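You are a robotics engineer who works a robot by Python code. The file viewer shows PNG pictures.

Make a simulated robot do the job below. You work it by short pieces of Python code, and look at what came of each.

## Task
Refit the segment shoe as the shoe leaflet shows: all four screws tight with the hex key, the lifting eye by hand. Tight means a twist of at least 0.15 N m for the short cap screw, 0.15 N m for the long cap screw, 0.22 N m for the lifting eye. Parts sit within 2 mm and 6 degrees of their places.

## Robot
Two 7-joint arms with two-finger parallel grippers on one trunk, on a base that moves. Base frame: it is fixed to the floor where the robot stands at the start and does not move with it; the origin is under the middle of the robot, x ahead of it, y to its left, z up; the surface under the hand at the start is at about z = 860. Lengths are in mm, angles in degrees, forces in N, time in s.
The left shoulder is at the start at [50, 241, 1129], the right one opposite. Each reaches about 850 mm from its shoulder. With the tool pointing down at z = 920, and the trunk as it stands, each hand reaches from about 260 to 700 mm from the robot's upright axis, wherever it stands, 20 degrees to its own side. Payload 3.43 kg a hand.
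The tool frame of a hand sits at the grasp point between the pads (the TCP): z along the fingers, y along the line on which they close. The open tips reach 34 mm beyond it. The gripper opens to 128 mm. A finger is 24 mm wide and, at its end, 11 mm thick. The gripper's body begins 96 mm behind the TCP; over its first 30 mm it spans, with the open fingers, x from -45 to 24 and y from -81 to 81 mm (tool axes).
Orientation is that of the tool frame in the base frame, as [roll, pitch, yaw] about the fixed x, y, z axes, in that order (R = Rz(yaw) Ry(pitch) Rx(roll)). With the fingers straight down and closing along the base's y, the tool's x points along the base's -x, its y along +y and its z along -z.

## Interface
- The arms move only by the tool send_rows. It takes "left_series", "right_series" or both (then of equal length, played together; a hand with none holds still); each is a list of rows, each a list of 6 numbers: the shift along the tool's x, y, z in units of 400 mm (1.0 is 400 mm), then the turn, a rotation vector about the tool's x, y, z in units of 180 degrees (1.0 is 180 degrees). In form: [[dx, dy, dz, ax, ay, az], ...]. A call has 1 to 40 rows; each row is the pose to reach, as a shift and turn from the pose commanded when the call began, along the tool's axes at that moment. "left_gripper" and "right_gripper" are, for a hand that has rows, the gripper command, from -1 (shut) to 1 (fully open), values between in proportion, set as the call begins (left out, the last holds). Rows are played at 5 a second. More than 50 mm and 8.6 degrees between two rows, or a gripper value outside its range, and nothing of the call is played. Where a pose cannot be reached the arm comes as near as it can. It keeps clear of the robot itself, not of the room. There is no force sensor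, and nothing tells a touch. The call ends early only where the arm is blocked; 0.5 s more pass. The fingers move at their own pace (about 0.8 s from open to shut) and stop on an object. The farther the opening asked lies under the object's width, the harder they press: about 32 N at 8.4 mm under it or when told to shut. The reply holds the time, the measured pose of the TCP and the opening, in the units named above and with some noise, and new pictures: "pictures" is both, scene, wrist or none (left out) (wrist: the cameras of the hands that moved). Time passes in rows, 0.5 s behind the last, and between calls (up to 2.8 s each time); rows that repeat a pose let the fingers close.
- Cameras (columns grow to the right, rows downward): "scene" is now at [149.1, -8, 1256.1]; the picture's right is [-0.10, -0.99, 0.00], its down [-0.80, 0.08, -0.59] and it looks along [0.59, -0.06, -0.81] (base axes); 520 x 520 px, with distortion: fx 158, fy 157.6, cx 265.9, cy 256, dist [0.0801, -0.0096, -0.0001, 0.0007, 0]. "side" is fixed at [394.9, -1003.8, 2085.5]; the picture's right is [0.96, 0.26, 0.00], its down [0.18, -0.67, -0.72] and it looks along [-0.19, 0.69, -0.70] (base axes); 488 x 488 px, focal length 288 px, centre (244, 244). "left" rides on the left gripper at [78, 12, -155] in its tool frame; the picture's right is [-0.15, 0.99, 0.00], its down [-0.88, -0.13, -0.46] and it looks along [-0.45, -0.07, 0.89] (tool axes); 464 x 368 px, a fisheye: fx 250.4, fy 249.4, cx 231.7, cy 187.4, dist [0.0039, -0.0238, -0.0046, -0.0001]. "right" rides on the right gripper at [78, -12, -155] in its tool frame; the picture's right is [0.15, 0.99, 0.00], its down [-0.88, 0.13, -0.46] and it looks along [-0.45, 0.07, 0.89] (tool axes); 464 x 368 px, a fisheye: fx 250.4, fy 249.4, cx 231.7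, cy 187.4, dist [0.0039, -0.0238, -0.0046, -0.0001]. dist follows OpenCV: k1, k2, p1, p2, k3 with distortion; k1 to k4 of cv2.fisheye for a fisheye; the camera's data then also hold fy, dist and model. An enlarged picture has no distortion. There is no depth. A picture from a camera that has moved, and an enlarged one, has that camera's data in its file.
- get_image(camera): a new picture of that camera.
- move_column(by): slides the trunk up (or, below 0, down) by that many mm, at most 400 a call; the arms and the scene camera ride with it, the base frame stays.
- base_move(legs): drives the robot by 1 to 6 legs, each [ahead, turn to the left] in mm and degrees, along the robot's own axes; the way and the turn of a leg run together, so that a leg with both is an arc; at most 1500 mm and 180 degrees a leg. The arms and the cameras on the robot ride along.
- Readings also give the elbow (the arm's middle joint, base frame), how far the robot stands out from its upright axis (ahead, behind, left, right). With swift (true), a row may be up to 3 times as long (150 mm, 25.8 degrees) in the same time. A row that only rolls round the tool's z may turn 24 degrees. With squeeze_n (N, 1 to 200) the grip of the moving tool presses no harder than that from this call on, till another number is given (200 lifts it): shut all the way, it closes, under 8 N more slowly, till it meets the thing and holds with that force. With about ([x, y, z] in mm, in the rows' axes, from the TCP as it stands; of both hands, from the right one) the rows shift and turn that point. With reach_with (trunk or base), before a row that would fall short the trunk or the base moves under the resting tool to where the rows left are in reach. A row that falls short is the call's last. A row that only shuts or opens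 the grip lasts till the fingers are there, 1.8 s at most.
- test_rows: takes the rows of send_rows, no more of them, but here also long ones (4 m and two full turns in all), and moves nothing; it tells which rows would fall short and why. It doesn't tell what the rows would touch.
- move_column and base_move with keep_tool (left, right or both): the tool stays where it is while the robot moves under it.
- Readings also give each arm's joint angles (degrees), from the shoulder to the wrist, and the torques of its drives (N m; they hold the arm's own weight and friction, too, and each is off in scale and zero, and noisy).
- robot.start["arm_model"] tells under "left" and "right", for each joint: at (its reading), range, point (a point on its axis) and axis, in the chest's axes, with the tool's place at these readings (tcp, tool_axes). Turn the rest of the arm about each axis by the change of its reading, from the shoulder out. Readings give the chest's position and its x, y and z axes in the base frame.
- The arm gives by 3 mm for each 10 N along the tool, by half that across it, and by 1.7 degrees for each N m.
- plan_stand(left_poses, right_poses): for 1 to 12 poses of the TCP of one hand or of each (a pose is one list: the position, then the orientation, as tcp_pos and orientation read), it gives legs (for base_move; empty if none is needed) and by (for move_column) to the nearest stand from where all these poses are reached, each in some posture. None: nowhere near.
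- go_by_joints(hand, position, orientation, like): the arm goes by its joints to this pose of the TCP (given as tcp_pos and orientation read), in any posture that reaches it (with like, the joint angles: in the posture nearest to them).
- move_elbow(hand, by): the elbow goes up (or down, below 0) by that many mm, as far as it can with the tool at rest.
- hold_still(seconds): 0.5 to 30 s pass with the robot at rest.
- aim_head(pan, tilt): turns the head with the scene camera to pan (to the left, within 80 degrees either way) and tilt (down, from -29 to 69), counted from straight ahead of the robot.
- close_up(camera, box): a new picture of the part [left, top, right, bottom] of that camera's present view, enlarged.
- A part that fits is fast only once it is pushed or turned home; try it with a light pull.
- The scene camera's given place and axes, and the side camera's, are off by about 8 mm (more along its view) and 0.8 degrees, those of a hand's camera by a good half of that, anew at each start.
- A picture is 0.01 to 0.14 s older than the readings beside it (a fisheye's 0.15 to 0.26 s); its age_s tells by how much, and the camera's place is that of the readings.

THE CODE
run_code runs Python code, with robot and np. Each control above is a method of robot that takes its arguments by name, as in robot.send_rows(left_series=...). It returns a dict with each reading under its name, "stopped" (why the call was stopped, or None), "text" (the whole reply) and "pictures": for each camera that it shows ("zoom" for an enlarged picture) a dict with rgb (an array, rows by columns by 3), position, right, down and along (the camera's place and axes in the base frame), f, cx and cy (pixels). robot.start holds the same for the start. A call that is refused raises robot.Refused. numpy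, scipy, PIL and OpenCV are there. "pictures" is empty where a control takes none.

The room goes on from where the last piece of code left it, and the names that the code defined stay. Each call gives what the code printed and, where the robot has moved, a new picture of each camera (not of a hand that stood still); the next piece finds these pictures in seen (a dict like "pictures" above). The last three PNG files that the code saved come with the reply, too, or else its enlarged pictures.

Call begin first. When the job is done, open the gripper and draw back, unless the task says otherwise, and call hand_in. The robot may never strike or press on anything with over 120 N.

Request:
begin()

```text
The code runs in /workdir/runs/start0.
t: 0.0
left_tcp_pos: [302.5, 376.0, 1216.0]
left_orientation: [179.9, 0.0, 180.0]
left_opening: 128.1
left_joint angles: [8.7, 132.9, 20.9, 97.4, 139.1, -108.0, 20.6]
left_joint torques: [5.43, 6.77, 3.9, -3.13, 0.08, -0.1, -0.11]
left_elbow: [36.7, 462.2, 1343.3]
right_tcp_pos: [372.8, 2.3, 1209.7]
right_orientation: [180.0, 0.0, -180.0]
right_opening: 127.8
right_joint angles: [124.6, 6.4, -75.1, 73.2, 120.6, -115.2, 78.4]
right_joint torques: [10.38, 1.87, 4.7, -2.99, 0.0, -0.01, 0.0]
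right_elbow: [303.0, -258.4, 1311.3]
trunk travel left (down, up): [-300.0, 101.0]
robot x, y, heading: [-1.2, 1.5, -0.2]
stands out: [418.0, 280.0, 535.0, 323.0]
chest position: [-0.3, 0.2, 1128.7]
chest axes: [[1.0, 0.0, 0.0], [0.0, 1.0, 0.0], [0.0, 0.0, 1.0]]
head pan, tilt: [-5.8, 53.8]
at 0 s; pictures: scene, right, left, side
```

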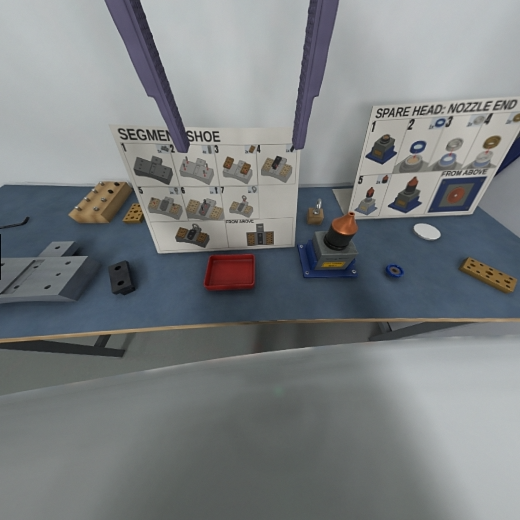

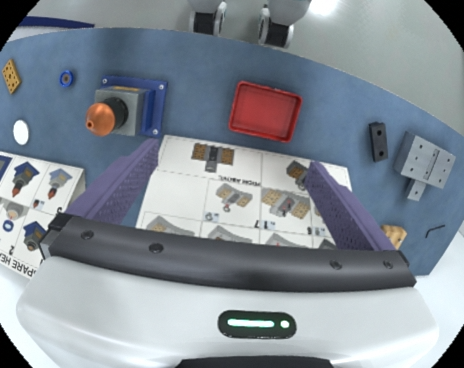

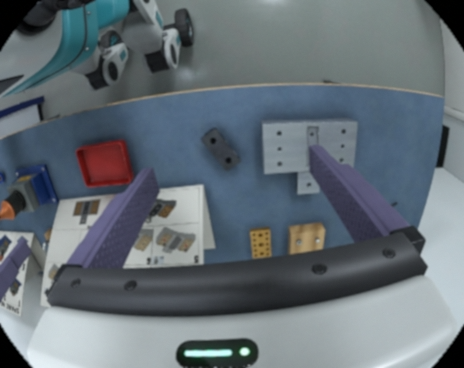

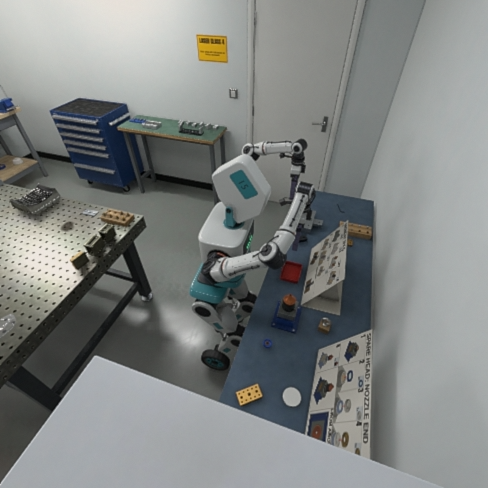

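```python
import time
print(robot.start.keys())
print(robot.start['arm_model'])
r=robot.close_up(camera='scene',box=[105,110,305,260])
print(r['text'])
print({k:v for k,v in r['pictures']['zoom'].items() if k!='rgb'}, r['pictures']['zoom']['rgb'].shape)
```

```text
dict_keys(['stopped', 'text', 't', 'left_tcp_pos', 'left_orientation', 'left_opening', 'left_joint angles', 'left_joint torques', 'left_elbow', 'right_tcp_pos', 'right_orientation', 'right_opening', 'right_joint angles', 'right_joint torques', 'right_elbow', 'trunk travel left (down, up)', 'robot x, y, heading', 'stands out', 'chest position', 'chest axes', 'head pan, tilt', 'pictures', 'arm_model'])
{'left': {'at': [8.65, 132.92, 20.87, 97.37, 139.06, -107.98, 20.55], 'range': [[-66.0, 170.0], [-23.0, 147.0], [-147.0, 147.0], [2.0, 144.0], [-164.0, 164.0], [-115.0, 115.0], [-172.0, 172.0]], 'point': [[50.0, 176.7, 0.0], [50.0, 241.1, 0.0], [40.5, 309.3, 62.6], [35.9, 463.3, 216.7], [121.6, 445.1, 260.7], [303.3, 376.9, 323.7], [303.3, 376.9, 268.7]], 'axis': [[0.0, -1.0, 0.0], [0.9886, 0.0, 0.1505], [0.1024, -0.7324, -0.6732], [0.4552, 0.6362, -0.6229], [-0.8903, 0.3346, -0.3089], [-0.3516, -0.9361, -0.0004], [-0.0004, -0.0003, 1.0]], 'slides': [False, False, False, False, False, False, False], 'tcp': [303.3, 376.9, 87.7], 'tool_axes': [[-1.0, 0.0006, -0.0004], [0.0006, 1.0, 0.0003], [0.0004, 0.0003, -1.0]]}, 'right': {'at': [124.65, 6.41, -75.05, 73.18, 120.64, -115.16, 78.45], 'range': [[-66.0, 170.0], [-23.0, 147.0], [-147.0, 147.0], [2.0, 144.0], [-164.0, 164.0], [-115.0, 115.0], [-172.0, 172.0]], 'point': [[50.0, -176.8, 0.0], [50.0, -241.2, 0.0], [126.0, -251.5, 52.5], [302.3, -256.6, 180.6], [335.7, -179.1, 230.7], [372.6, 1.8, 317.4], [372.6, 1.8, 262.4]], 'axis': [[0.0, -1.0, 0.0], [0.5685, 0.0, -0.8227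], [0.8175, -0.1117, 0.5649], [-0.5729, -0.2563, 0.7785], [0.1811, 0.8868, 0.4253], [0.9797, -0.2003, 0.0004], [0.0005, 0.0, -1.0]], 'slides': [False, False, False, False, False, False, False], 'tcp': [372.7, 1.8, 81.4], 'tool_axes': [[-1.0, 0.0001, -0.0005], [0.0001, 1.0, 0.0], [0.0005, 0.0, -1.0]]}}
2.73 times; it has an f, cx and cy of its own
{'position': array([ 149.1,   -8. , 1256.1]), 'right': array([-0.1013, -0.9949,  0.    ]), 'down': array([-0.8029,  0.0817, -0.5905]), 'along': array([ 0.5875, -0.0598, -0.807 ]), 'f': 431.8, 'cx': 413.5, 'cy': 443.3, 'age_s': 0.039} (520, 520, 3)
at 0 s; pictures: 002_zoom.png
```

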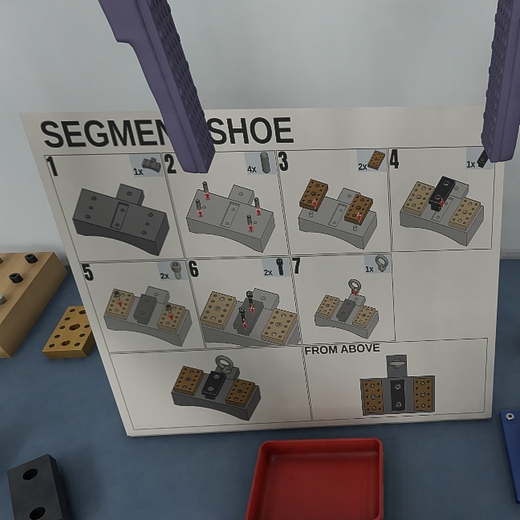

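```python
from PIL import Image
import cv2
def cu(cam,box,name=None,scale=1):
    r=robot.close_up(camera=cam,box=box)
    p=r['pictures']['zoom']
    if name:
        im=Image.fromarray(p['rgb'])
        if scale!=1: im=im.resize((int(im.width*scale),int(im.height*scale)),Image.BICUBIC)
        im.save(name)
    return p
p=cu('scene',[120,135,220,225],'a.png',2)
p=cu('scene',[205,135,305,225],'b.png',2)
p=cu('scene',[165,175,290,255],'c.png',2)
```

```text
at 0 s; pictures: a.png, b.png, c.png
```

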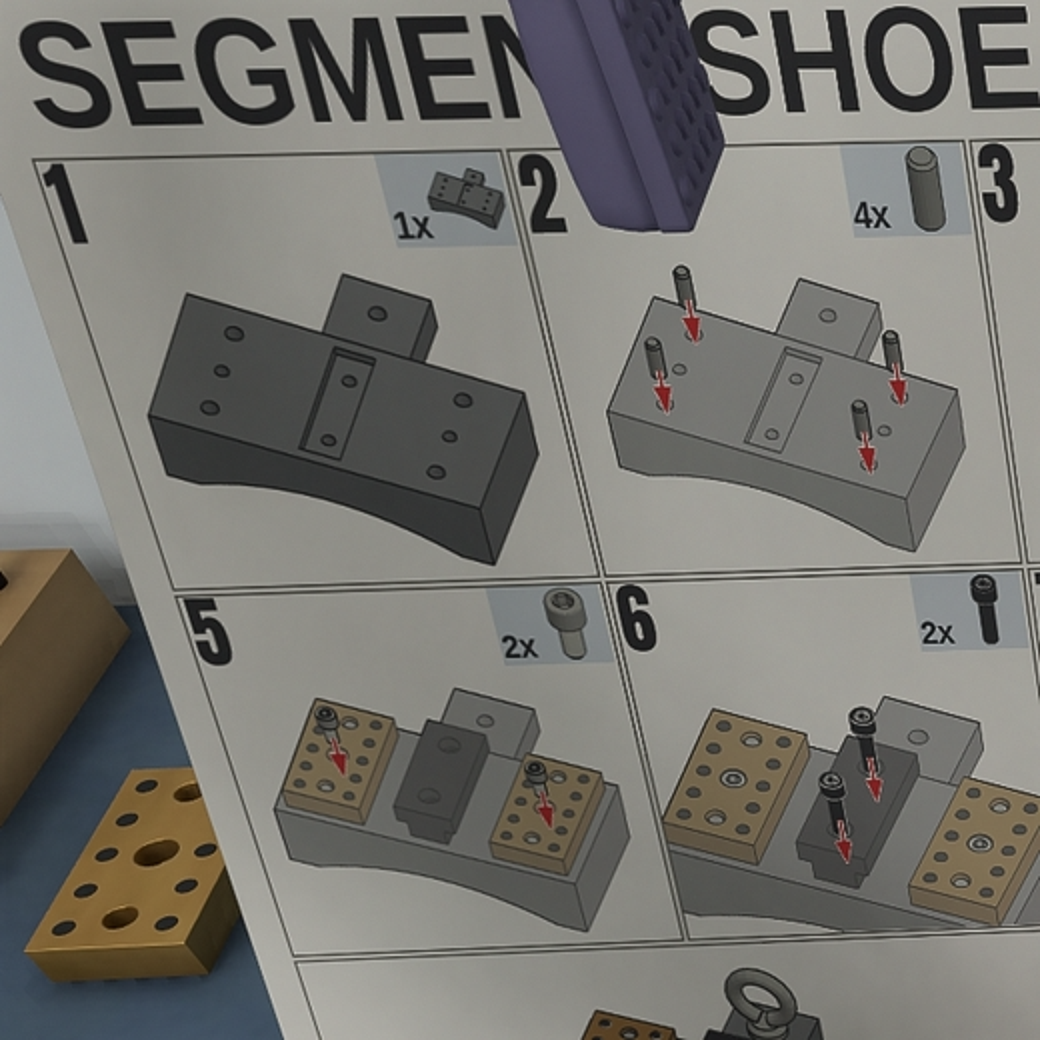

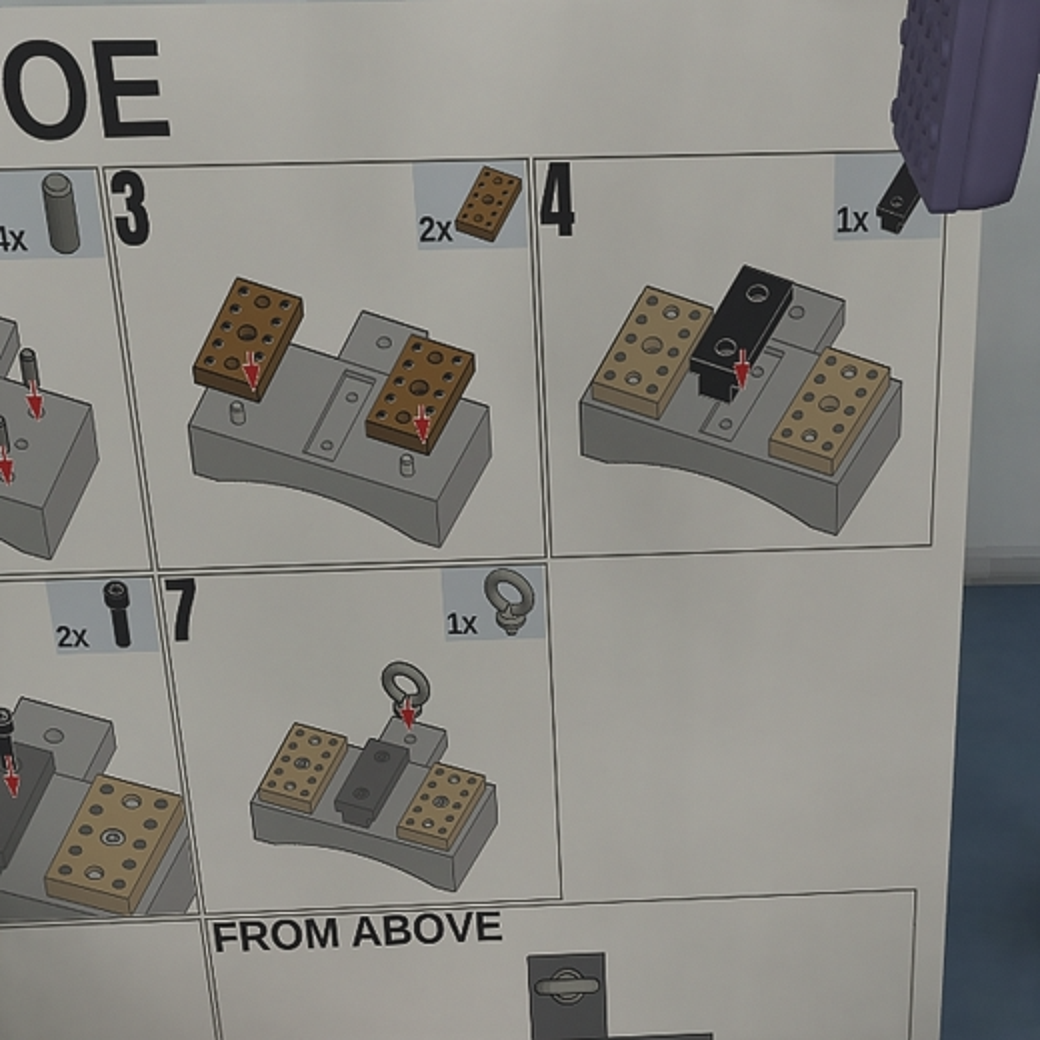

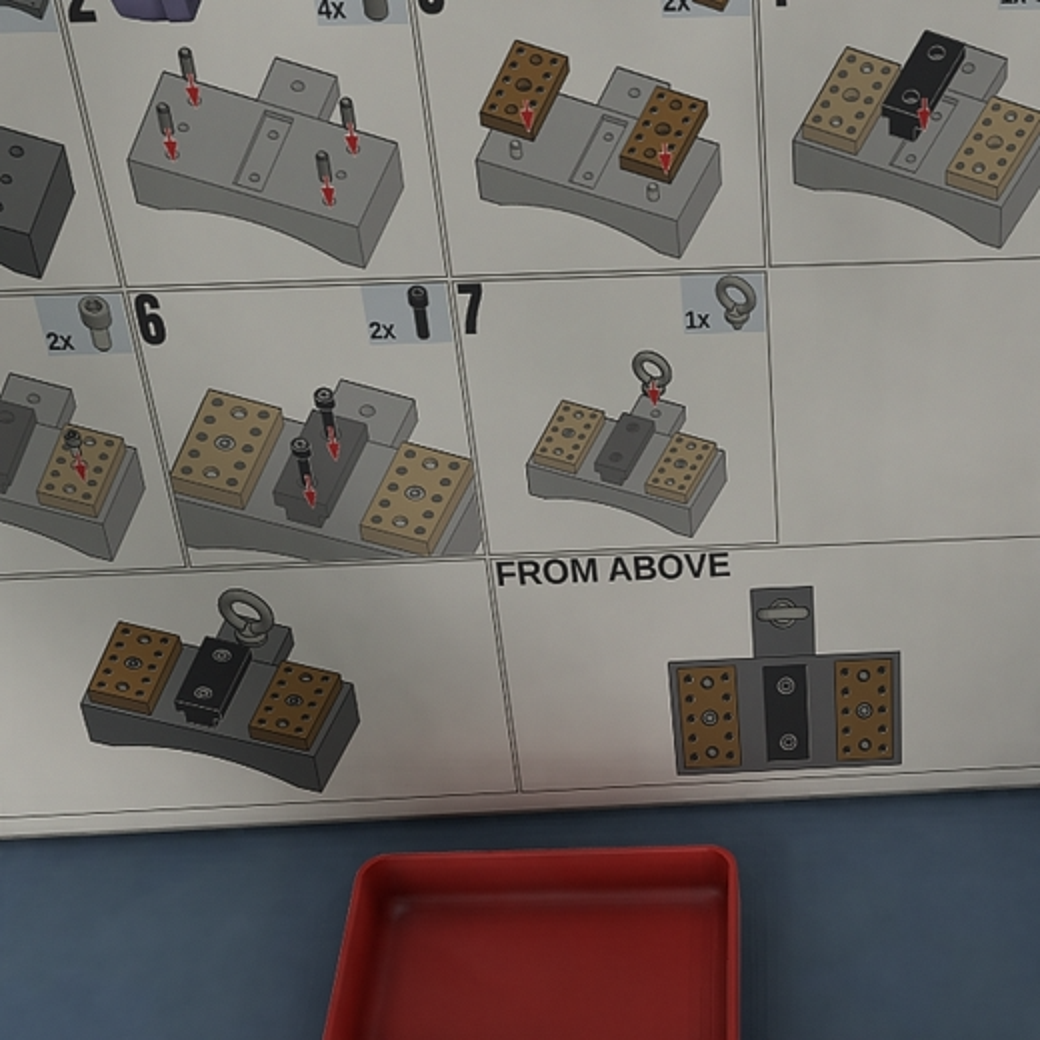

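```python
p=cu('left',[250,100,370,220],'a.png',2)
p=cu('left',[240,180,420,280],'b.png',2)
p=cu('scene',[285,185,365,265],'c.png',2)
```

```text
at 0 s; pictures: a.png, b.png, c.png
```

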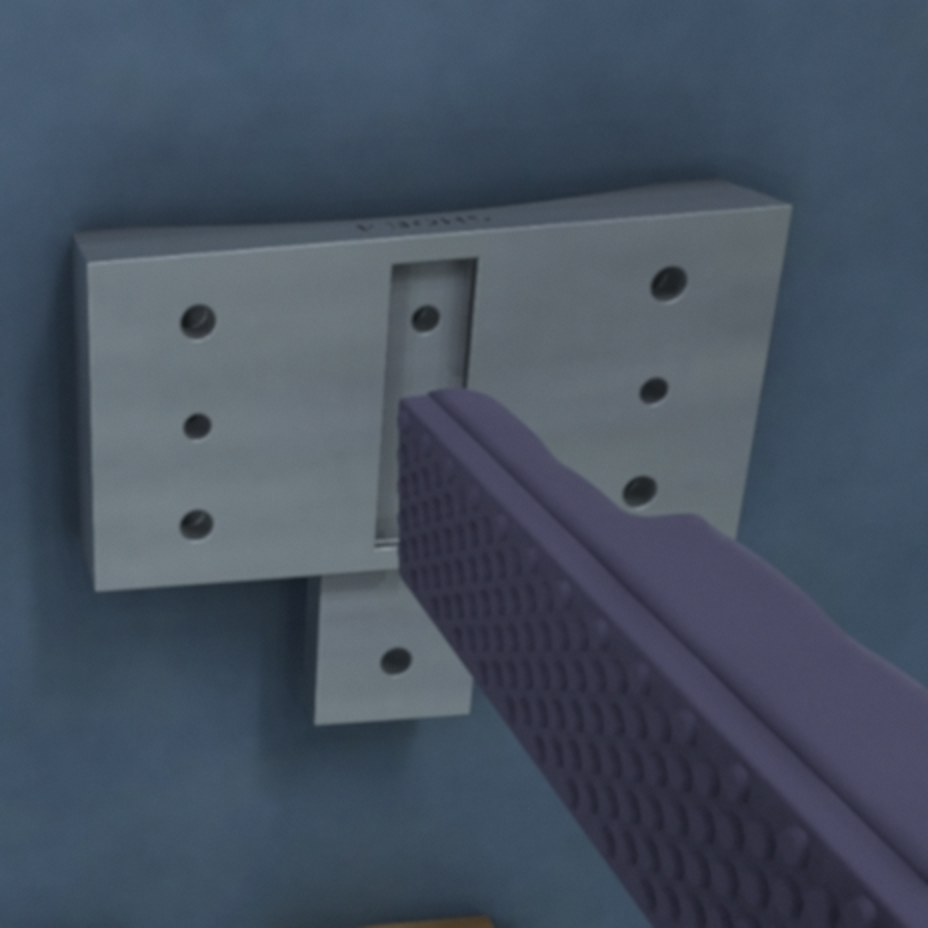

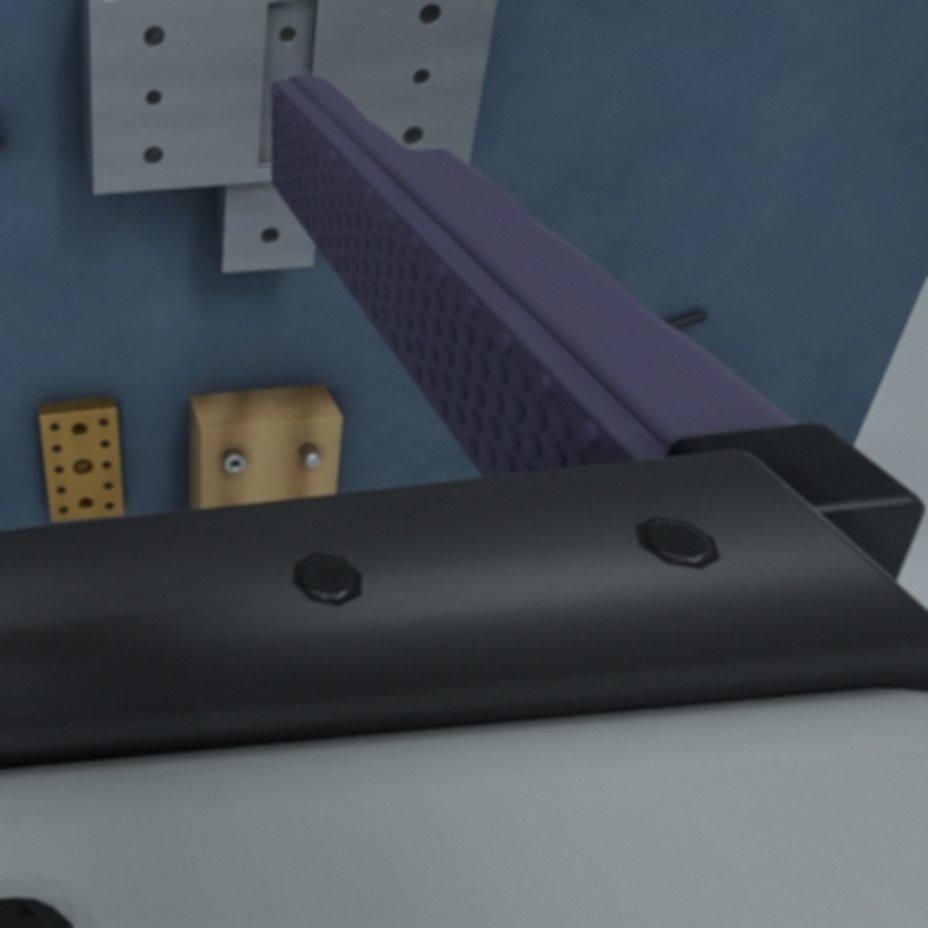

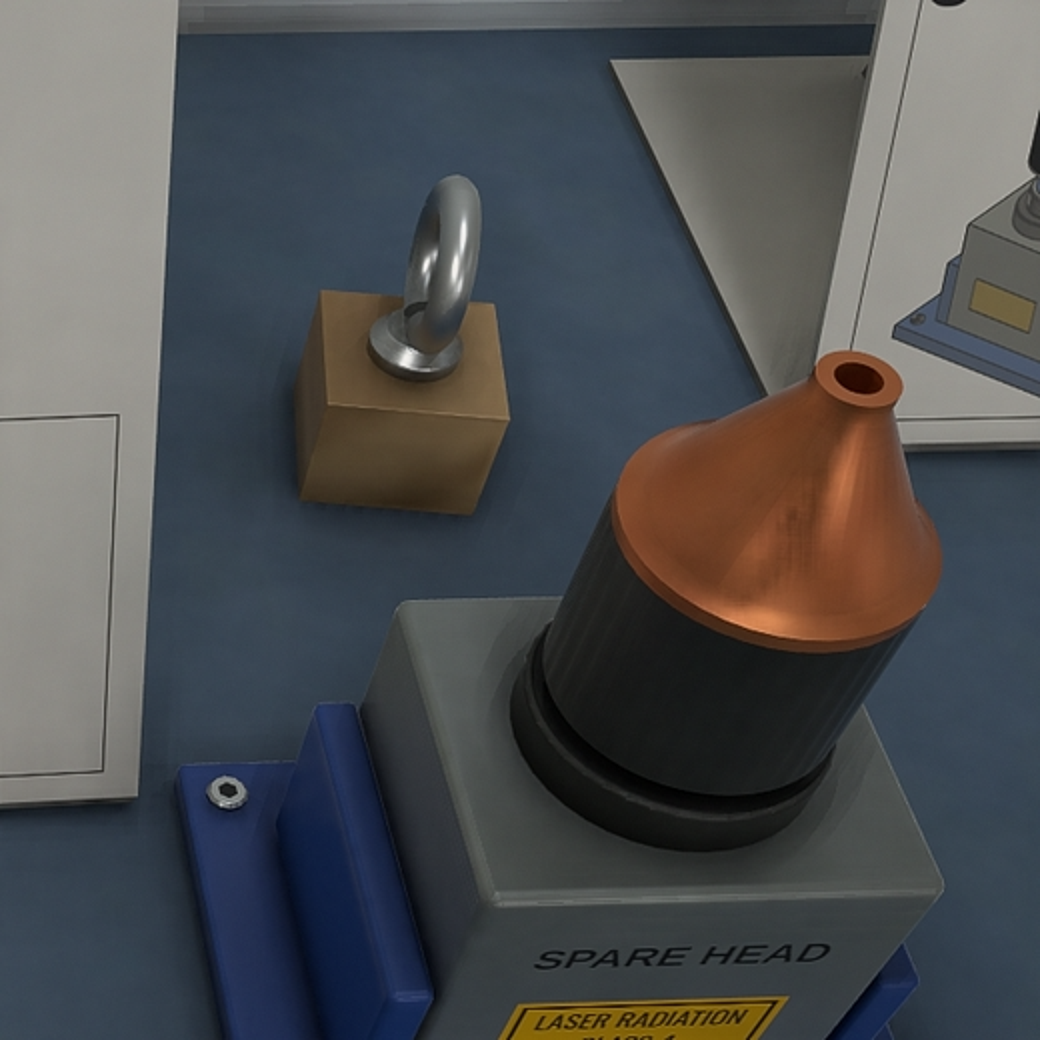

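```python
r=robot.aim_head(pan=50,tilt=40)
print(r['text'])
p=cu('scene',[160,160,380,380],'a.png',2)
```

```text
t: 1.6
left_tcp_pos: [302.5, 376.0, 1216.0]
left_orientation: [179.9, 0.0, 180.0]
left_opening: 128.1
left_joint angles: [8.7, 132.9, 20.9, 97.4, 139.1, -108.0, 20.6]
left_joint torques: [5.41, 6.8, 3.72, -3.13, 0.07, -0.09, -0.12]
left_elbow: [36.7, 462.2, 1343.3]
right_tcp_pos: [372.8, 2.3, 1209.7]
right_orientation: [180.0, 0.0, -180.0]
right_opening: 127.8
right_joint angles: [124.6, 6.4, -75.1, 73.2, 120.6, -115.2, 78.4]
right_joint torques: [10.35, 1.81, 4.78, -2.83, 0.0, -0.02, 0.02]
right_elbow: [303.0, -258.4, 1311.3]
trunk travel left (down, up): [-300.0, 101.0]
robot x, y, heading: [-1.2, 1.5, -0.2]
stands out: [418.0, 280.0, 535.0, 323.0]
chest position: [-0.3, 0.2, 1128.7]
chest axes: [[1.0, 0.0, 0.0], [0.0, 1.0, 0.0], [0.0, 0.0, 1.0]]
head pan, tilt: [50.0, 39.9]
at 2 s; pictures: scene, side, a.png
```

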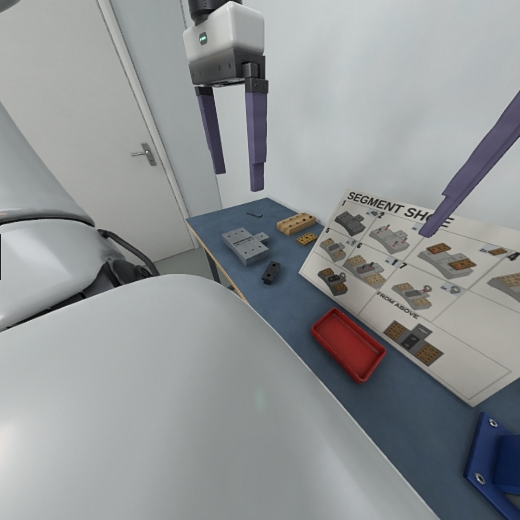

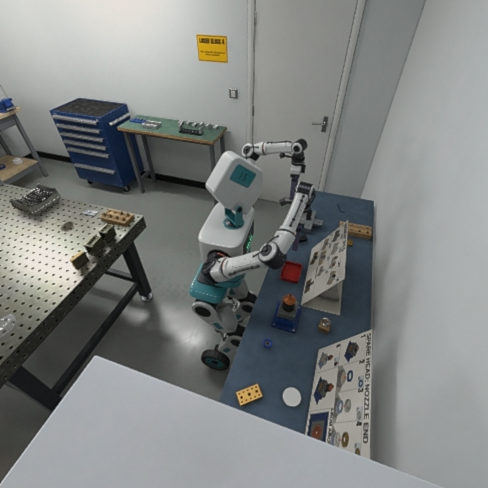

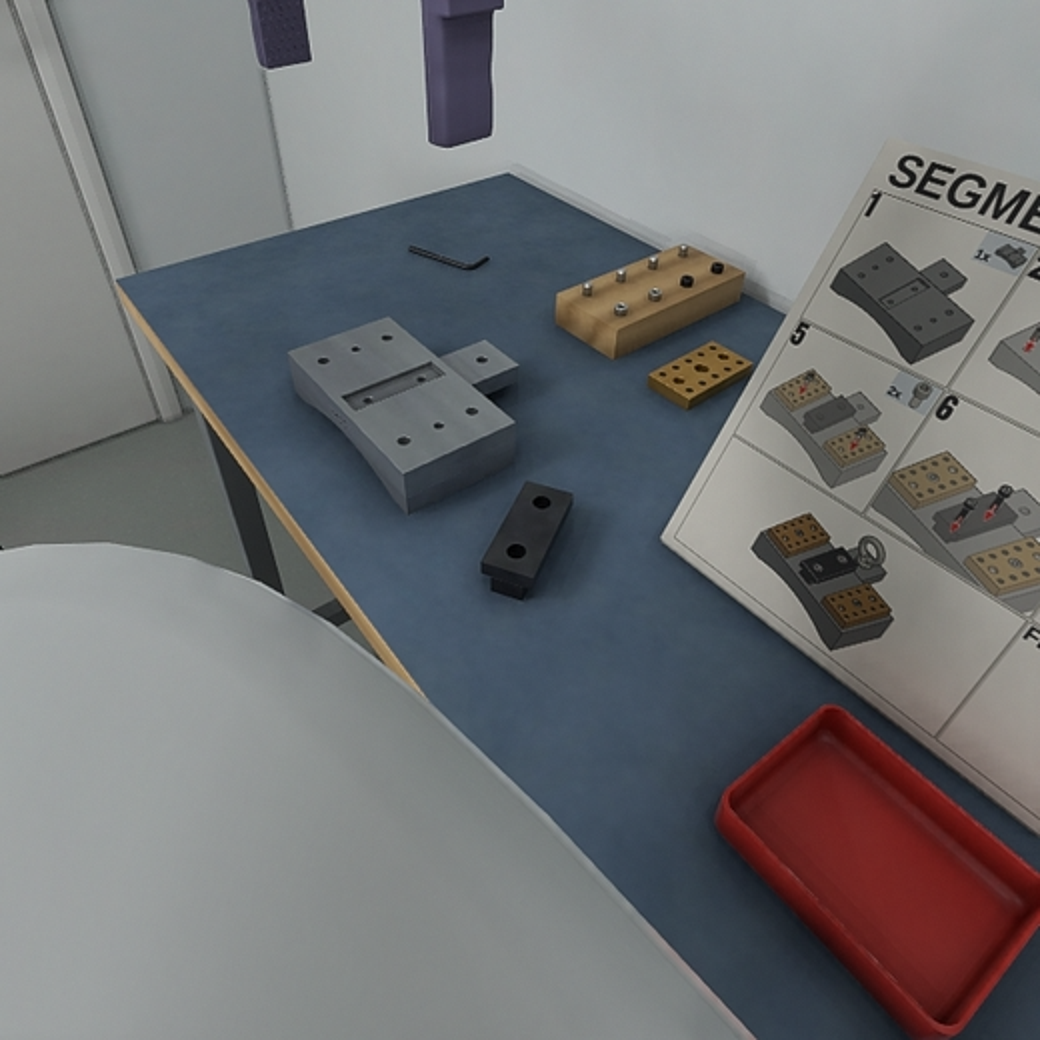

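```python
from scipy.spatial.transform import Rotation as Rot
np.set_printoptions(precision=2,suppress=True,linewidth=150)
def camR(p): return np.array([p['right'],p['down'],p['along']]).T
def ray(p,uv):
    uv=np.atleast_2d(np.array(uv,float))
    K=np.array([[p['f'],0,p['cx']],[0,p.get('fy',p['f']),p['cy']],[0,0,1]],float)
    if 'dist' in p and p['dist'] is not None:
        d=np.array(p['dist'],float)
        if len(d)==4: n=cv2.fisheye.undistortPoints(uv[:,None,:],K,d)[:,0]
        else: n=cv2.undistortPointsIter(uv[:,None,:],K,d,None,None,(3,100,1e-9))[:,0]
    else: n=(uv-K[:2,2])/[K[0,0],K[1,1]]
    v=np.c_[n,np.ones(len(n))]@camR(p).T
    return v/np.linalg.norm(v,axis=1)[:,None]
def onz(p,uv,z):
    v=ray(p,uv); o=np.array(p['position'])
    out=o+v*((z-o[2])/v[:,2])[:,None]
    return out[0] if np.ndim(uv)==1 else out
def proj(p,X):
    X1=np.atleast_2d(np.array(X,float)); c=(X1-p['position'])@camR(p)
    K=np.array([[p['f'],0,p['cx']],[0,p.get('fy',p['f']),p['cy']],[0,0,1]],float)
    if 'dist' in p and p['dist'] is not None:
        d=np.array(p['dist'],float)
        if len(d)==4: o=cv2.fisheye.projectPoints(c[:,None,:].copy(),np.zeros(3),np.zeros(3),K,d)[0][:,0]
        else: o=cv2.projectPoints(c[:,None,:].copy(),np.zeros(3),np.zeros(3),K,d)[0][:,0]
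    else: o=c[:,:2]/c[:,2:]*[K[0,0],K[1,1]]+K[:2,2]
    return o[0] if np.ndim(X)==1 else o
def tri(obs):
    A=np.zeros((3,3));b=np.zeros(3)
    for p,uv in obs:
        v=ray(p,uv)[0];M=np.eye(3)-np.outer(v,v);A+=M;b+=M@p['position']
    X=np.linalg.solve(A,b)
    return X,[proj(p,X)-uv for p,uv in obs]
print({k:v for k,v in p.items() if k!='rgb'})
for n,uv,z in [('shoeFL',(289,353),900),('shoeFR',(403,475),900),('shoeBL',(389,318),900),('shoeBR',(515,422),900),('eyehole',(482,359),900),('key',(528,527),885),('hex',(470,266),862),('hex2',(410,249),862),('plate',(701,369),872),('pin1',(587,287),900),('pin4',(684,249),900),('sc1',(621,307),900),('sc4',(717,266),900),('corner',(117,280),860),('corner2',(510,173),860),('leafletcorner',(661,541),860),('leaftop',(893,141),1050)]:
    print(n,onz(p,np.array(uv)/2,z))
s0=robot.start['pictures']['scene']
for n,uv,z in [('plate2',(489,273),872),('eye',(316,211),900),('nozzle',(342,230),990),('tray',(230,272),870),('edge',(260,322),860),('edgeL',(0,340),860),('edgeR',(519,319),860),('lb',(158,253),860),('rb',(296,246),860)]:
    print(n,onz(s0,uv,z))
print({k:v for k,v in robot.start['pictures']['left'].items() if k!='rgb'})
```

```text
{'position': array([ 129.8,   71.3, 1277.1]), 'right': array([ 0.77, -0.64,  0.  ]), 'down': array([-0.41, -0.49, -0.77]), 'along': array([ 0.49,  0.59, -0.64]), 'f': 385.8, 'cx': 251.2, 'cy': 228.7, 'age_s': 0.015}
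shoeFL [365.72 653.97 900.  ]
shoeFR [349.77 448.11 900.  ]
shoeBL [470.4  648.54 900.  ]
shoeBR [455.58 443.83 900.  ]
eyehole [493.69 533.55 900.  ]
key [395.   358.95 885.  ]
hex [647.03 747.84 862.  ]
hex2 [618.94 832.16 862.  ]
plate [668.74 420.96 872.  ]
pin1 [662.65 570.35 900.  ]
pin4 [810.04 564.62 900.  ]
sc1 [658.81 518.77 900.  ]
sc4 [804.37 514.19 900.  ]
corner [313.4  986.13 860.  ]
corner2 [886.95 956.01 860.  ]
leafletcorner [478.16 302.56 860.  ]
leaftop [ 857.53  392.75 1050.  ]
plate2 [ 317.93 -594.32  872.  ]
eye [ 583.58 -226.78  900.  ]
nozzle [ 399.5  -210.93  990.  ]
tray [384.88  69.31 870.  ]
edge [246.87  -3.95 860.  ]
edgeL [280.88 523.36 860.  ]
edgeR [ 211.28 -569.7   860.  ]
lb [482.1  289.09 860.  ]
rb [ 467.68 -138.62  860.  ]
{'position': array([ 226.1,  387.9, 1371.8]), 'right': array([0.15, 0.99, 0.  ]), 'down': array([ 0.88, -0.13,  0.46]), 'along': array([ 0.45, -0.07, -0.89]), 'f': 250.4, 'cx': 231.7, 'cy': 187.4, 'fy': 249.4, 'dist': array([ 0.  , -0.02, -0.  , -0.  ]), 'model': 'fisheye', 'age_s': 0.187}
at 2 s; pictures: none, as the robot has not moved
```

```python
p=cu('side',[150,130,400,420],'a.png',2)
ps=seen['side']
for n,uv,z in [('opt corner',(146,216),860),('opt leg foot',(147,298),0),('opt2',(0,385),860),('wheel',(215,368),0),('doorbot',(260,200),0),('cab',(97,356),1500),('bench far L',(323,193),860),('bench far R',(374,200),860),('bench near',(221,400),860)]:
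    print(n,onz(ps,uv,z))
print(robot.plan_stand(left_poses=[[810,565,930,180,0,180],[410,550,930,180,0,180]])['text'])
print(robot.plan_stand(left_poses=[[810,565,930,180,0,180],[410,550,930,180,0,180]],right_poses=[[410,550,930,180,0,180]])['text'])
print(robot.plan_stand(right_poses=[[318,-594,900,180,0,180],[583,-227,930,180,0,180]])['text'])
```

```text
opt corner [-654.37  305.02  860.  ]
opt leg foot [-810.9   196.76    0.  ]
opt2 [-678.22 -839.44  860.  ]
wheel [ -35.87 -221.21    0.  ]
doorbot [-188.63 1880.07    0.  ]
cab [  28.22 -825.48 1500.  ]
bench far L [487.1  902.64 860.  ]
bench far R [851.24 909.42 860.  ]
bench near [ 206.15 -655.83  860.  ]
legs: [[0.0, 83.7], [679.2, 0.0], [0.0, -143.7]]
by: -100.0
legs: None
by: None
legs: [[75.0, 0.0]]
by: 0.0
at 2 s; pictures: scene, side, a.png
```

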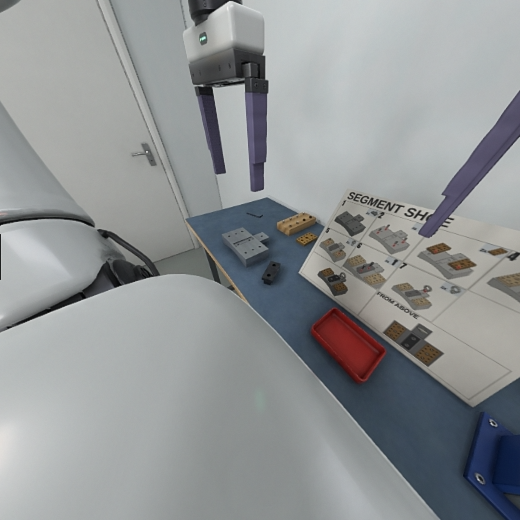

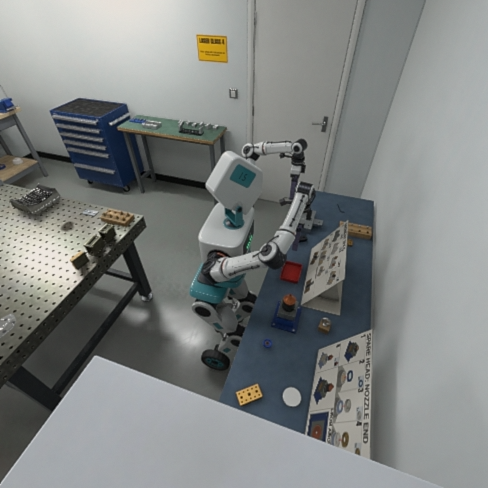

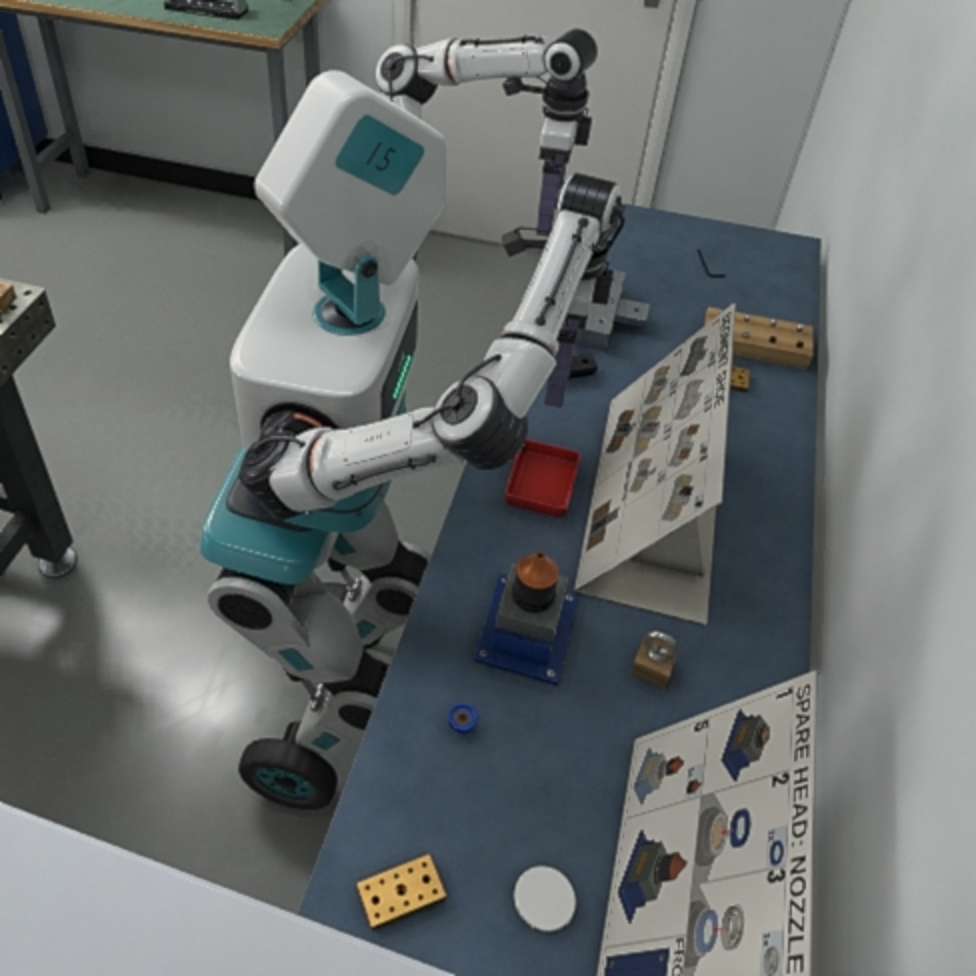

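```python
r=robot.aim_head(pan=-70,tilt=25)
Image.fromarray(r['pictures']['scene']['rgb']).resize((1040,1040),Image.BICUBIC).save('a.png')
pR=r['pictures']['scene']
r=robot.aim_head(pan=80,tilt=20)
Image.fromarray(r['pictures']['scene']['rgb']).resize((1040,1040),Image.BICUBIC).save('b.png')
pL=r['pictures']['scene']
r=robot.aim_head(pan=-45,tilt=40)
print(r['text'])
```

```text
t: 9.2
left_tcp_pos: [302.6, 376.0, 1215.9]
left_orientation: [179.9, 0.0, 180.0]
left_opening: 128.1
left_joint angles: [8.7, 132.9, 20.9, 97.4, 139.1, -108.0, 20.6]
left_joint torques: [5.38, 6.81, 3.68, -3.17, 0.07, -0.08, -0.09]
left_elbow: [36.7, 462.2, 1343.3]
right_tcp_pos: [372.8, 2.3, 1209.7]
right_orientation: [180.0, 0.0, -180.0]
right_opening: 127.8
right_joint angles: [124.6, 6.4, -75.1, 73.2, 120.6, -115.2, 78.4]
right_joint torques: [10.46, 1.75, 4.9, -2.84, 0.01, -0.02, 0.02]
right_elbow: [303.0, -258.4, 1311.3]
trunk travel left (down, up): [-300.0, 101.0]
robot x, y, heading: [-1.2, 1.5, -0.2]
stands out: [418.0, 280.0, 535.0, 323.0]
chest position: [-0.3, 0.2, 1128.8]
chest axes: [[1.0, 0.0, 0.0], [0.0, 1.0, 0.0], [0.0, 0.0, 1.0]]
head pan, tilt: [-44.9, 40.0]
at 9 s; pictures: scene, side, a.png, b.png
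```

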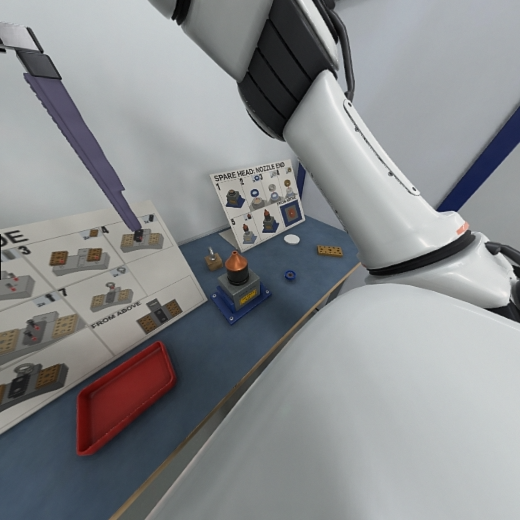

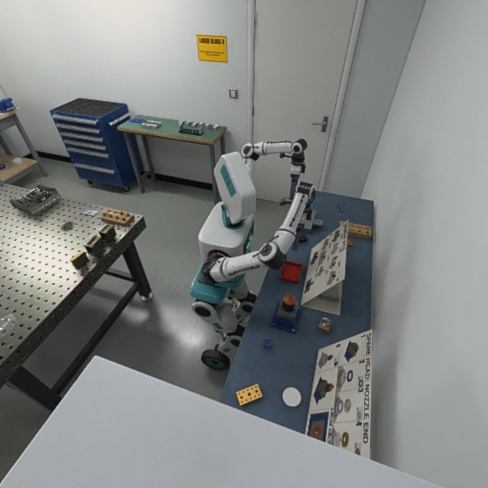

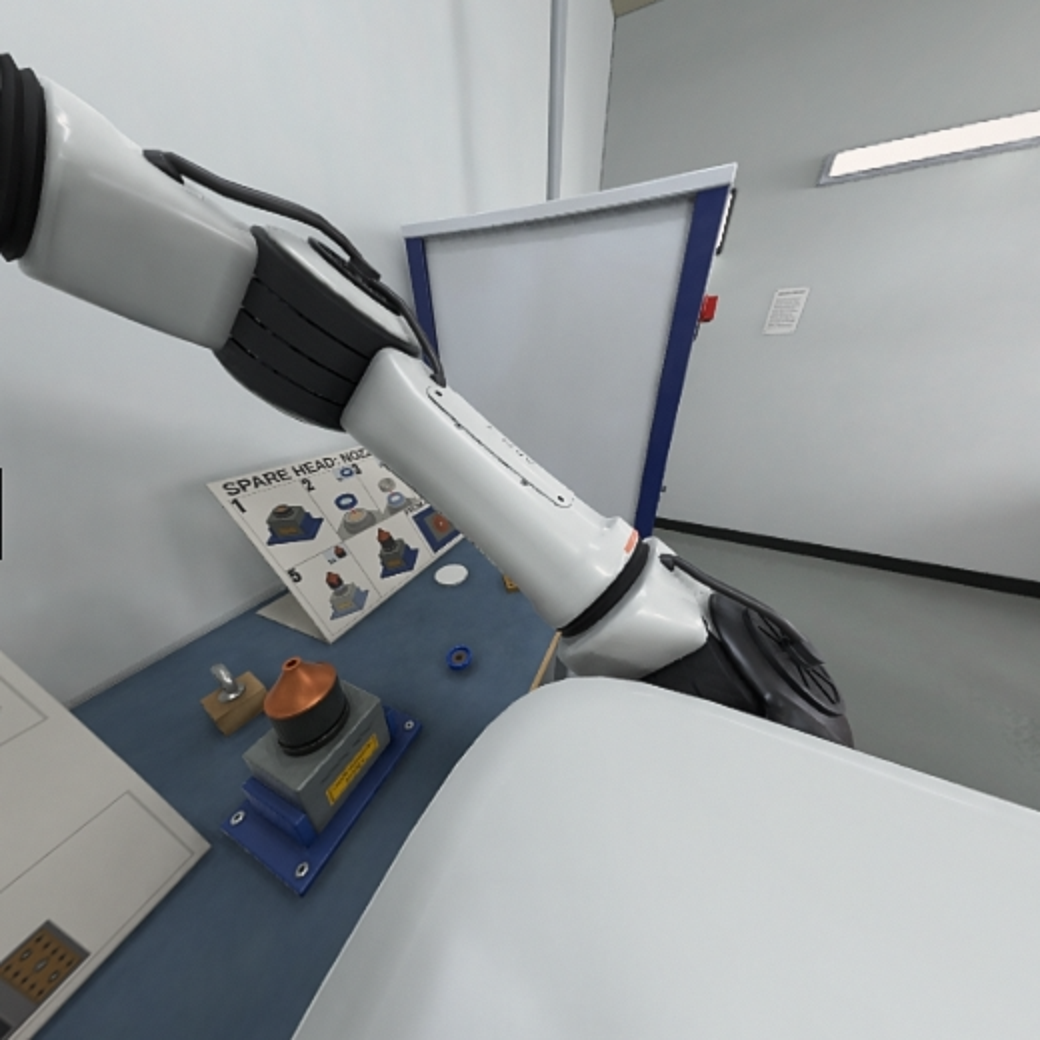

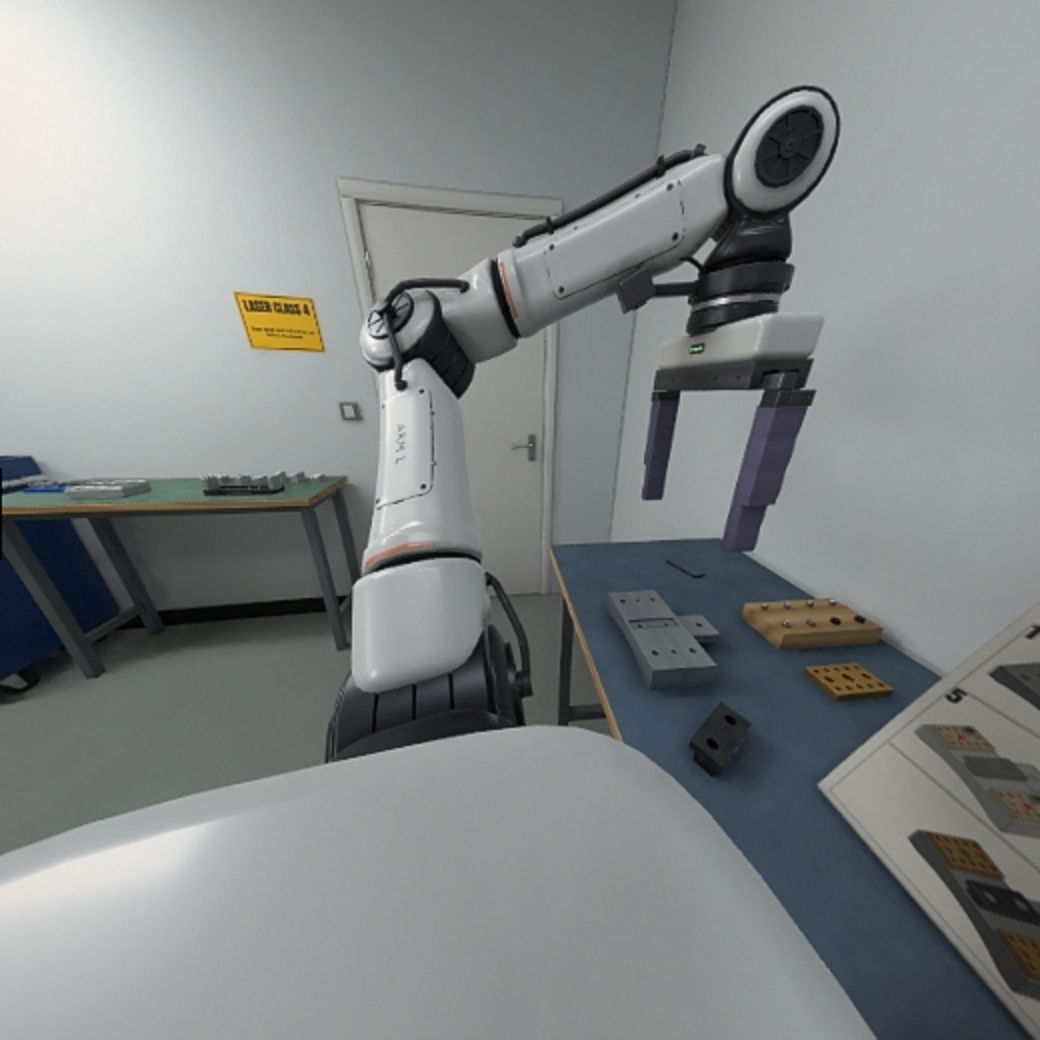

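```python
print('cab',tri([(ps,(97,356)),(pR,(367.5,82))]))
print('cab2',onz(pR,(201,114),1700))
print('leaf TL',tri([(ps,(347,222)),(s0,(111,125))]))
print('leaf TR',tri([(ps,(343,279)),(s0,(303,125))]))
print('leaf2 TL',tri([(ps,(372,331)),(s0,(373,105))]))
print('nozzle',tri([(ps,(290,294)),(s0,(351,214))]))

AM=robot.start['arm_model']
last=dict(robot.start)
def E2R(e): return Rot.from_euler('xyz',e,degrees=True).as_matrix()
def R2E(R): return Rot.from_matrix(R).as_euler('xyz',degrees=True)
def rv(v): return Rot.from_rotvec(np.radians(np.array(v,float))).as_matrix()
def Rz(a): return rv([0,0,a])
R0=E2R([180,0,180])
def down(yaw=0,tilt=0):
    # yaw about vertical; tilt about tool y
    return Rz(yaw)@R0@rv([0,tilt,0])
def meas(h,r=None):
    r=r or last
    return np.array(r[h+'_tcp_pos'],float),E2R(r[h+'_orientation'])
CMD={h:meas(h) for h in ('left','right')}
def fk(h,q,chest=None):
    m=AM[h]; T=np.eye(4); pts=[]
    for i in range(7):
        a=np.array(m['axis'][i]);a=a/np.linalg.norm(a);P=np.array(m['point'][i])
        pts.append(T[:3,:3]@P+T[:3,3])
        R=rv(a*(q[i]-m['at'][i]));M=np.eye(4);M[:3,:3]=R;M[:3,3]=P-R@P;T=T@M
    pos=T[:3,:3]@np.array(m['tcp'])+T[:3,3];R=T[:3,:3]@np.array(m['tool_axes']).T
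    if chest is None: chest=(np.array(last['chest position']),np.array(last['chest axes']).T)
    c,C=chest
    return C@pos+c,C@R,np.array(pts)@C.T+c
LOG=[]
def upd(r):
    global last
    if 't' in r: last=r
    return r
def brief(h,r=None):
    r=r or last
    p,R=meas(h,r);cp,cR=CMD[h]
    print(h,'t',r['t'],'pos',p,'ori',np.array(r[h+'_orientation']),'open',r[h+'_opening'],'| meas-cmd',p-cp,np.degrees(Rot.from_matrix(R@cR.T).as_rotvec()),'\n   q',np.array(r[h+'_joint angles']),'tq',np.array(r[h+'_joint torques']),'stopped',r['stopped'])
def mkrows(h,poses):
    cp,cR=CMD[h]
    return [list(map(float,np.r_[cR.T@(p-cp)/400,Rot.from_matrix(cR.T@R).as_rotvec()/np.pi])) for p,R in poses]
def interp(a,b,step=30,astep=6):
    (p0,Ra),(p1,Rb)=a,b
    w=Rot.from_matrix(Ra.T@Rb).as_rotvec()
    n=int(max(1,np.ceil(np.linalg.norm(p1-p0)/step-1e-6),np.ceil(np.degrees(np.linalg.norm(w))/astep-1e-6)))
    return [(p0+(p1-p0)*k/n,Ra@Rot.from_rotvec(w*k/n).as_matrix()) for k in range(1,n+1)]
def g2c(mm): return float(np.clip(mm/64-1,-1,1))
def play(h,poses,grip=None,pics='none',**kw):
    r=None
    for i in range(0,len(poses),40):
        ch=poses[i:i+40]
        a={h+'_series':mkrows(h,ch),'pictures':pics if i+40>=len(poses) else 'none'}
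        if a['pictures']=='none': del a['pictures']
        if grip is not None and i==0: a[h+'_gripper']=g2c(grip)
        r=upd(robot.send_rows(**a,**kw))
        if r['stopped']:
            print('STOPPED',r['stopped'],'\n',r['text']); CMD[h]=meas(h); return r
        CMD[h]=ch[-1]
    return r
def go(h,p=None,R=None,d=None,step=30,astep=6,grip=None,hold=0,quiet=False,**kw):
    cp,cR=CMD[h]
    p=cp if p is None else np.array(p,float)
    if d is not None: p=p+np.array(d,float)
    R=cR if R is None else R
    poses=interp((cp,cR),(p,R),step,astep)+[(p,R)]*hold
    r=play(h,poses,grip,**kw)
    if not quiet: brief(h)
    return r
def test(h,poses):
    r=robot.test_rows(**{h+'_series':mkrows(h,poses)}); print(r['text'])
def sync(h): CMD[h]=meas(h)
upd(r)
for h in ('left','right'):
    print(fk(h,last[h+'_joint angles'])[0],meas(h)[0])
test('right',[(np.array([372,-300,1150.]),down(0)),(np.array([330,-560,1100.]),down(0)),(np.array([318,-594,900.]),down(0))])
```

```text
cab (array([  59.14, -840.78, 1552.8 ]), [array([-0.73, -0.66]), array([-0.73,  0.77])])
cab2 [ 1028.3  -1313.61  1700.  ]
leaf TL (array([ 607.38,  262.43, 1124.99]), [array([ 0.05, -1.06]), array([3.85, 2.65])])
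leaf TR (array([ 598.16, -140.06, 1126.54]), [array([ 0.42, -0.61]), array([0.83, 1.38])])
leaf2 TL (array([ 710.42, -356.84, 1122.6 ]), [array([ 1.17, -1.2 ]), array([1.19, 2.14])])
nozzle (array([ 393.37, -210.45, 1037.08]), [array([ 0.75, -0.38]), array([1.22, 1.4 ])])
[ 302.74  376.85 1216.67] [ 302.6  376.  1215.9]
[ 372.62    1.76 1209.64] [ 372.8    2.3 1209.7]
right hand would fall short: row 2, 3 (row 2: joint 1, 6 at its end (1 is at the shoulder); short by 85.0 mm and 0.0 degrees; another posture of the arm reaches the last pose; with reach_with the robot looks for a place from which the rows are in reach)
at 9 s; pictures: scene, side
```

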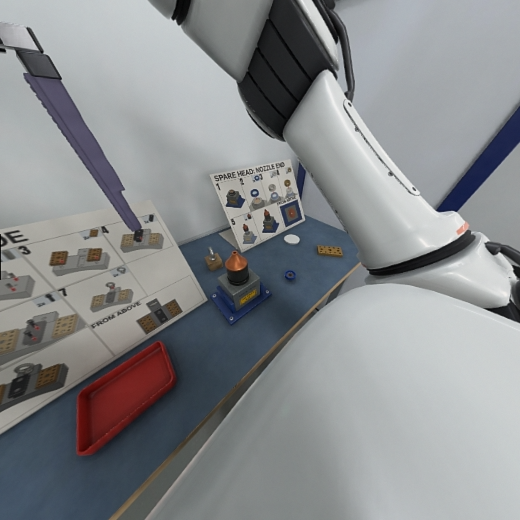

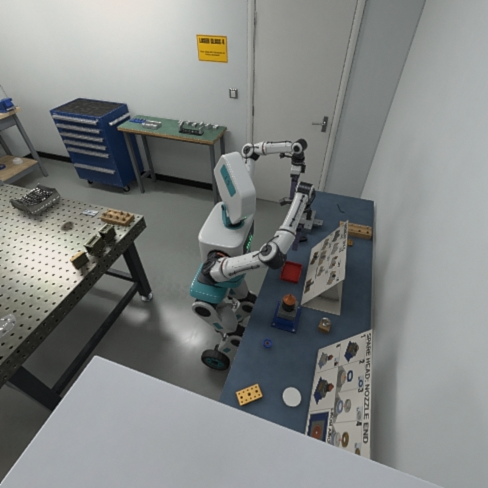

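```python
from scipy.optimize import least_squares
def ik(h,p,R,q0,chest=None,w=0.02):
    lo,hi=np.array(AM[h]['range']).T
    q0=np.clip(np.array(q0,float),lo+.1,hi-.1)
    def f(q):
        a,b,_=fk(h,q,chest)
        return np.r_[a-p,4*np.degrees(Rot.from_matrix(b@R.T).as_rotvec()),w*(q-q0)]
    s=least_squares(f,q0,bounds=(lo,hi),max_nfev=40)
    return s.x,np.linalg.norm(s.fun[:6])
def iks(h,p,R,chest=None,n=14,show=True):
    lo,hi=np.array(AM[h]['range']).T
    rng=np.random.default_rng(0);out=[]
    for k in range(n):
        q,e=ik(h,np.array(p,float),R,rng.uniform(lo,hi),chest,0.005)
        if e<1: out.append((np.min(np.minimum(q-lo,hi-q)),q,fk(h,q,chest)[2][3]))
    out.sort(key=lambda o:-o[0])
    if show:
        for m,q,el in out: print(round(m),q.round(0),'elbow',el.round(0))
    return out
t0=time.time()
o=iks('right',[318,-594,890],down(0)); print(time.time()-t0)
print()
o=iks('right',[330,-560,1050],down(0))
test('right',[(np.array([372,-300,1130.]),down(0)),(np.array([330,-400,1100.]),down(0)),(np.array([330,-500,1020.]),down(0)),(np.array([318,-594,1000.]),down(0)),(np.array([318,-594,900.]),down(0))])
```

```text
39 [ 20. 108. -38.  95. 107. -72.  -7.] elbow [  36. -539. 1214.]
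34 [ 113.   11.  110.   95. -113.  -66.  -96.] elbow [ 330. -316. 1240.]
30 [101.   7. 100.  95.  80.  78.  80.] elbow [ 350. -301. 1184.]
16 [ 136.   23.  127.   95. -148.  -46.  -76.] elbow [ 254. -375. 1321.]
8 [154.  38. 139.  95. -12.  42. 136.] elbow [ 166. -441. 1336.]
4 [ -13.   68.   35.   95.   69. -111.   -9.] elbow [  42. -533. 1024.]
1 [ -13.   68.   35.   95. -111.  111.  171.] elbow [  41. -533. 1024.]
0 [ -16.   70.   36.   95. -109.  110.  172.] elbow [  39. -536. 1031.]
0 [  -8.   65.   34.   95. -115.  115.  170.] elbow [  50. -527. 1007.]
1.2226853370666504

25 [ 136.    2.  107.   92. -137.  -75.  -81.] elbow [ 268. -272. 1347.]
19 [ 17. 114. -12.  92. 113. -96.  -3.] elbow [  33. -527. 1249.]
16 [  7. 131. -22.  92. 131. -80. -13.] elbow [  43. -481. 1326.]
12 [ 147.    7.  118.   92. -152.  -68.  -70.] elbow [ 224. -295. 1380.]
6 [  24.  100.   -4.   92.  100. -109.    1.] elbow [  48. -547. 1183.]
5 [  24.   99.   -4.   92.  100. -110.    1.] elbow [  48. -547. 1182.]
0 [ 11. 124. -17.  92. -57.  86. 172.] elbow [  35. -502. 1297.]
0 [ 11. 124. -17.  92. -57.  86. 172.] elbow [  35. -502. 1297.]
0 [ 11. 124. -17.  92. -57.  86. 172.] elbow [  35. -502. 1297.]
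every row is in reach
at 9 s; pictures: scene, side
```

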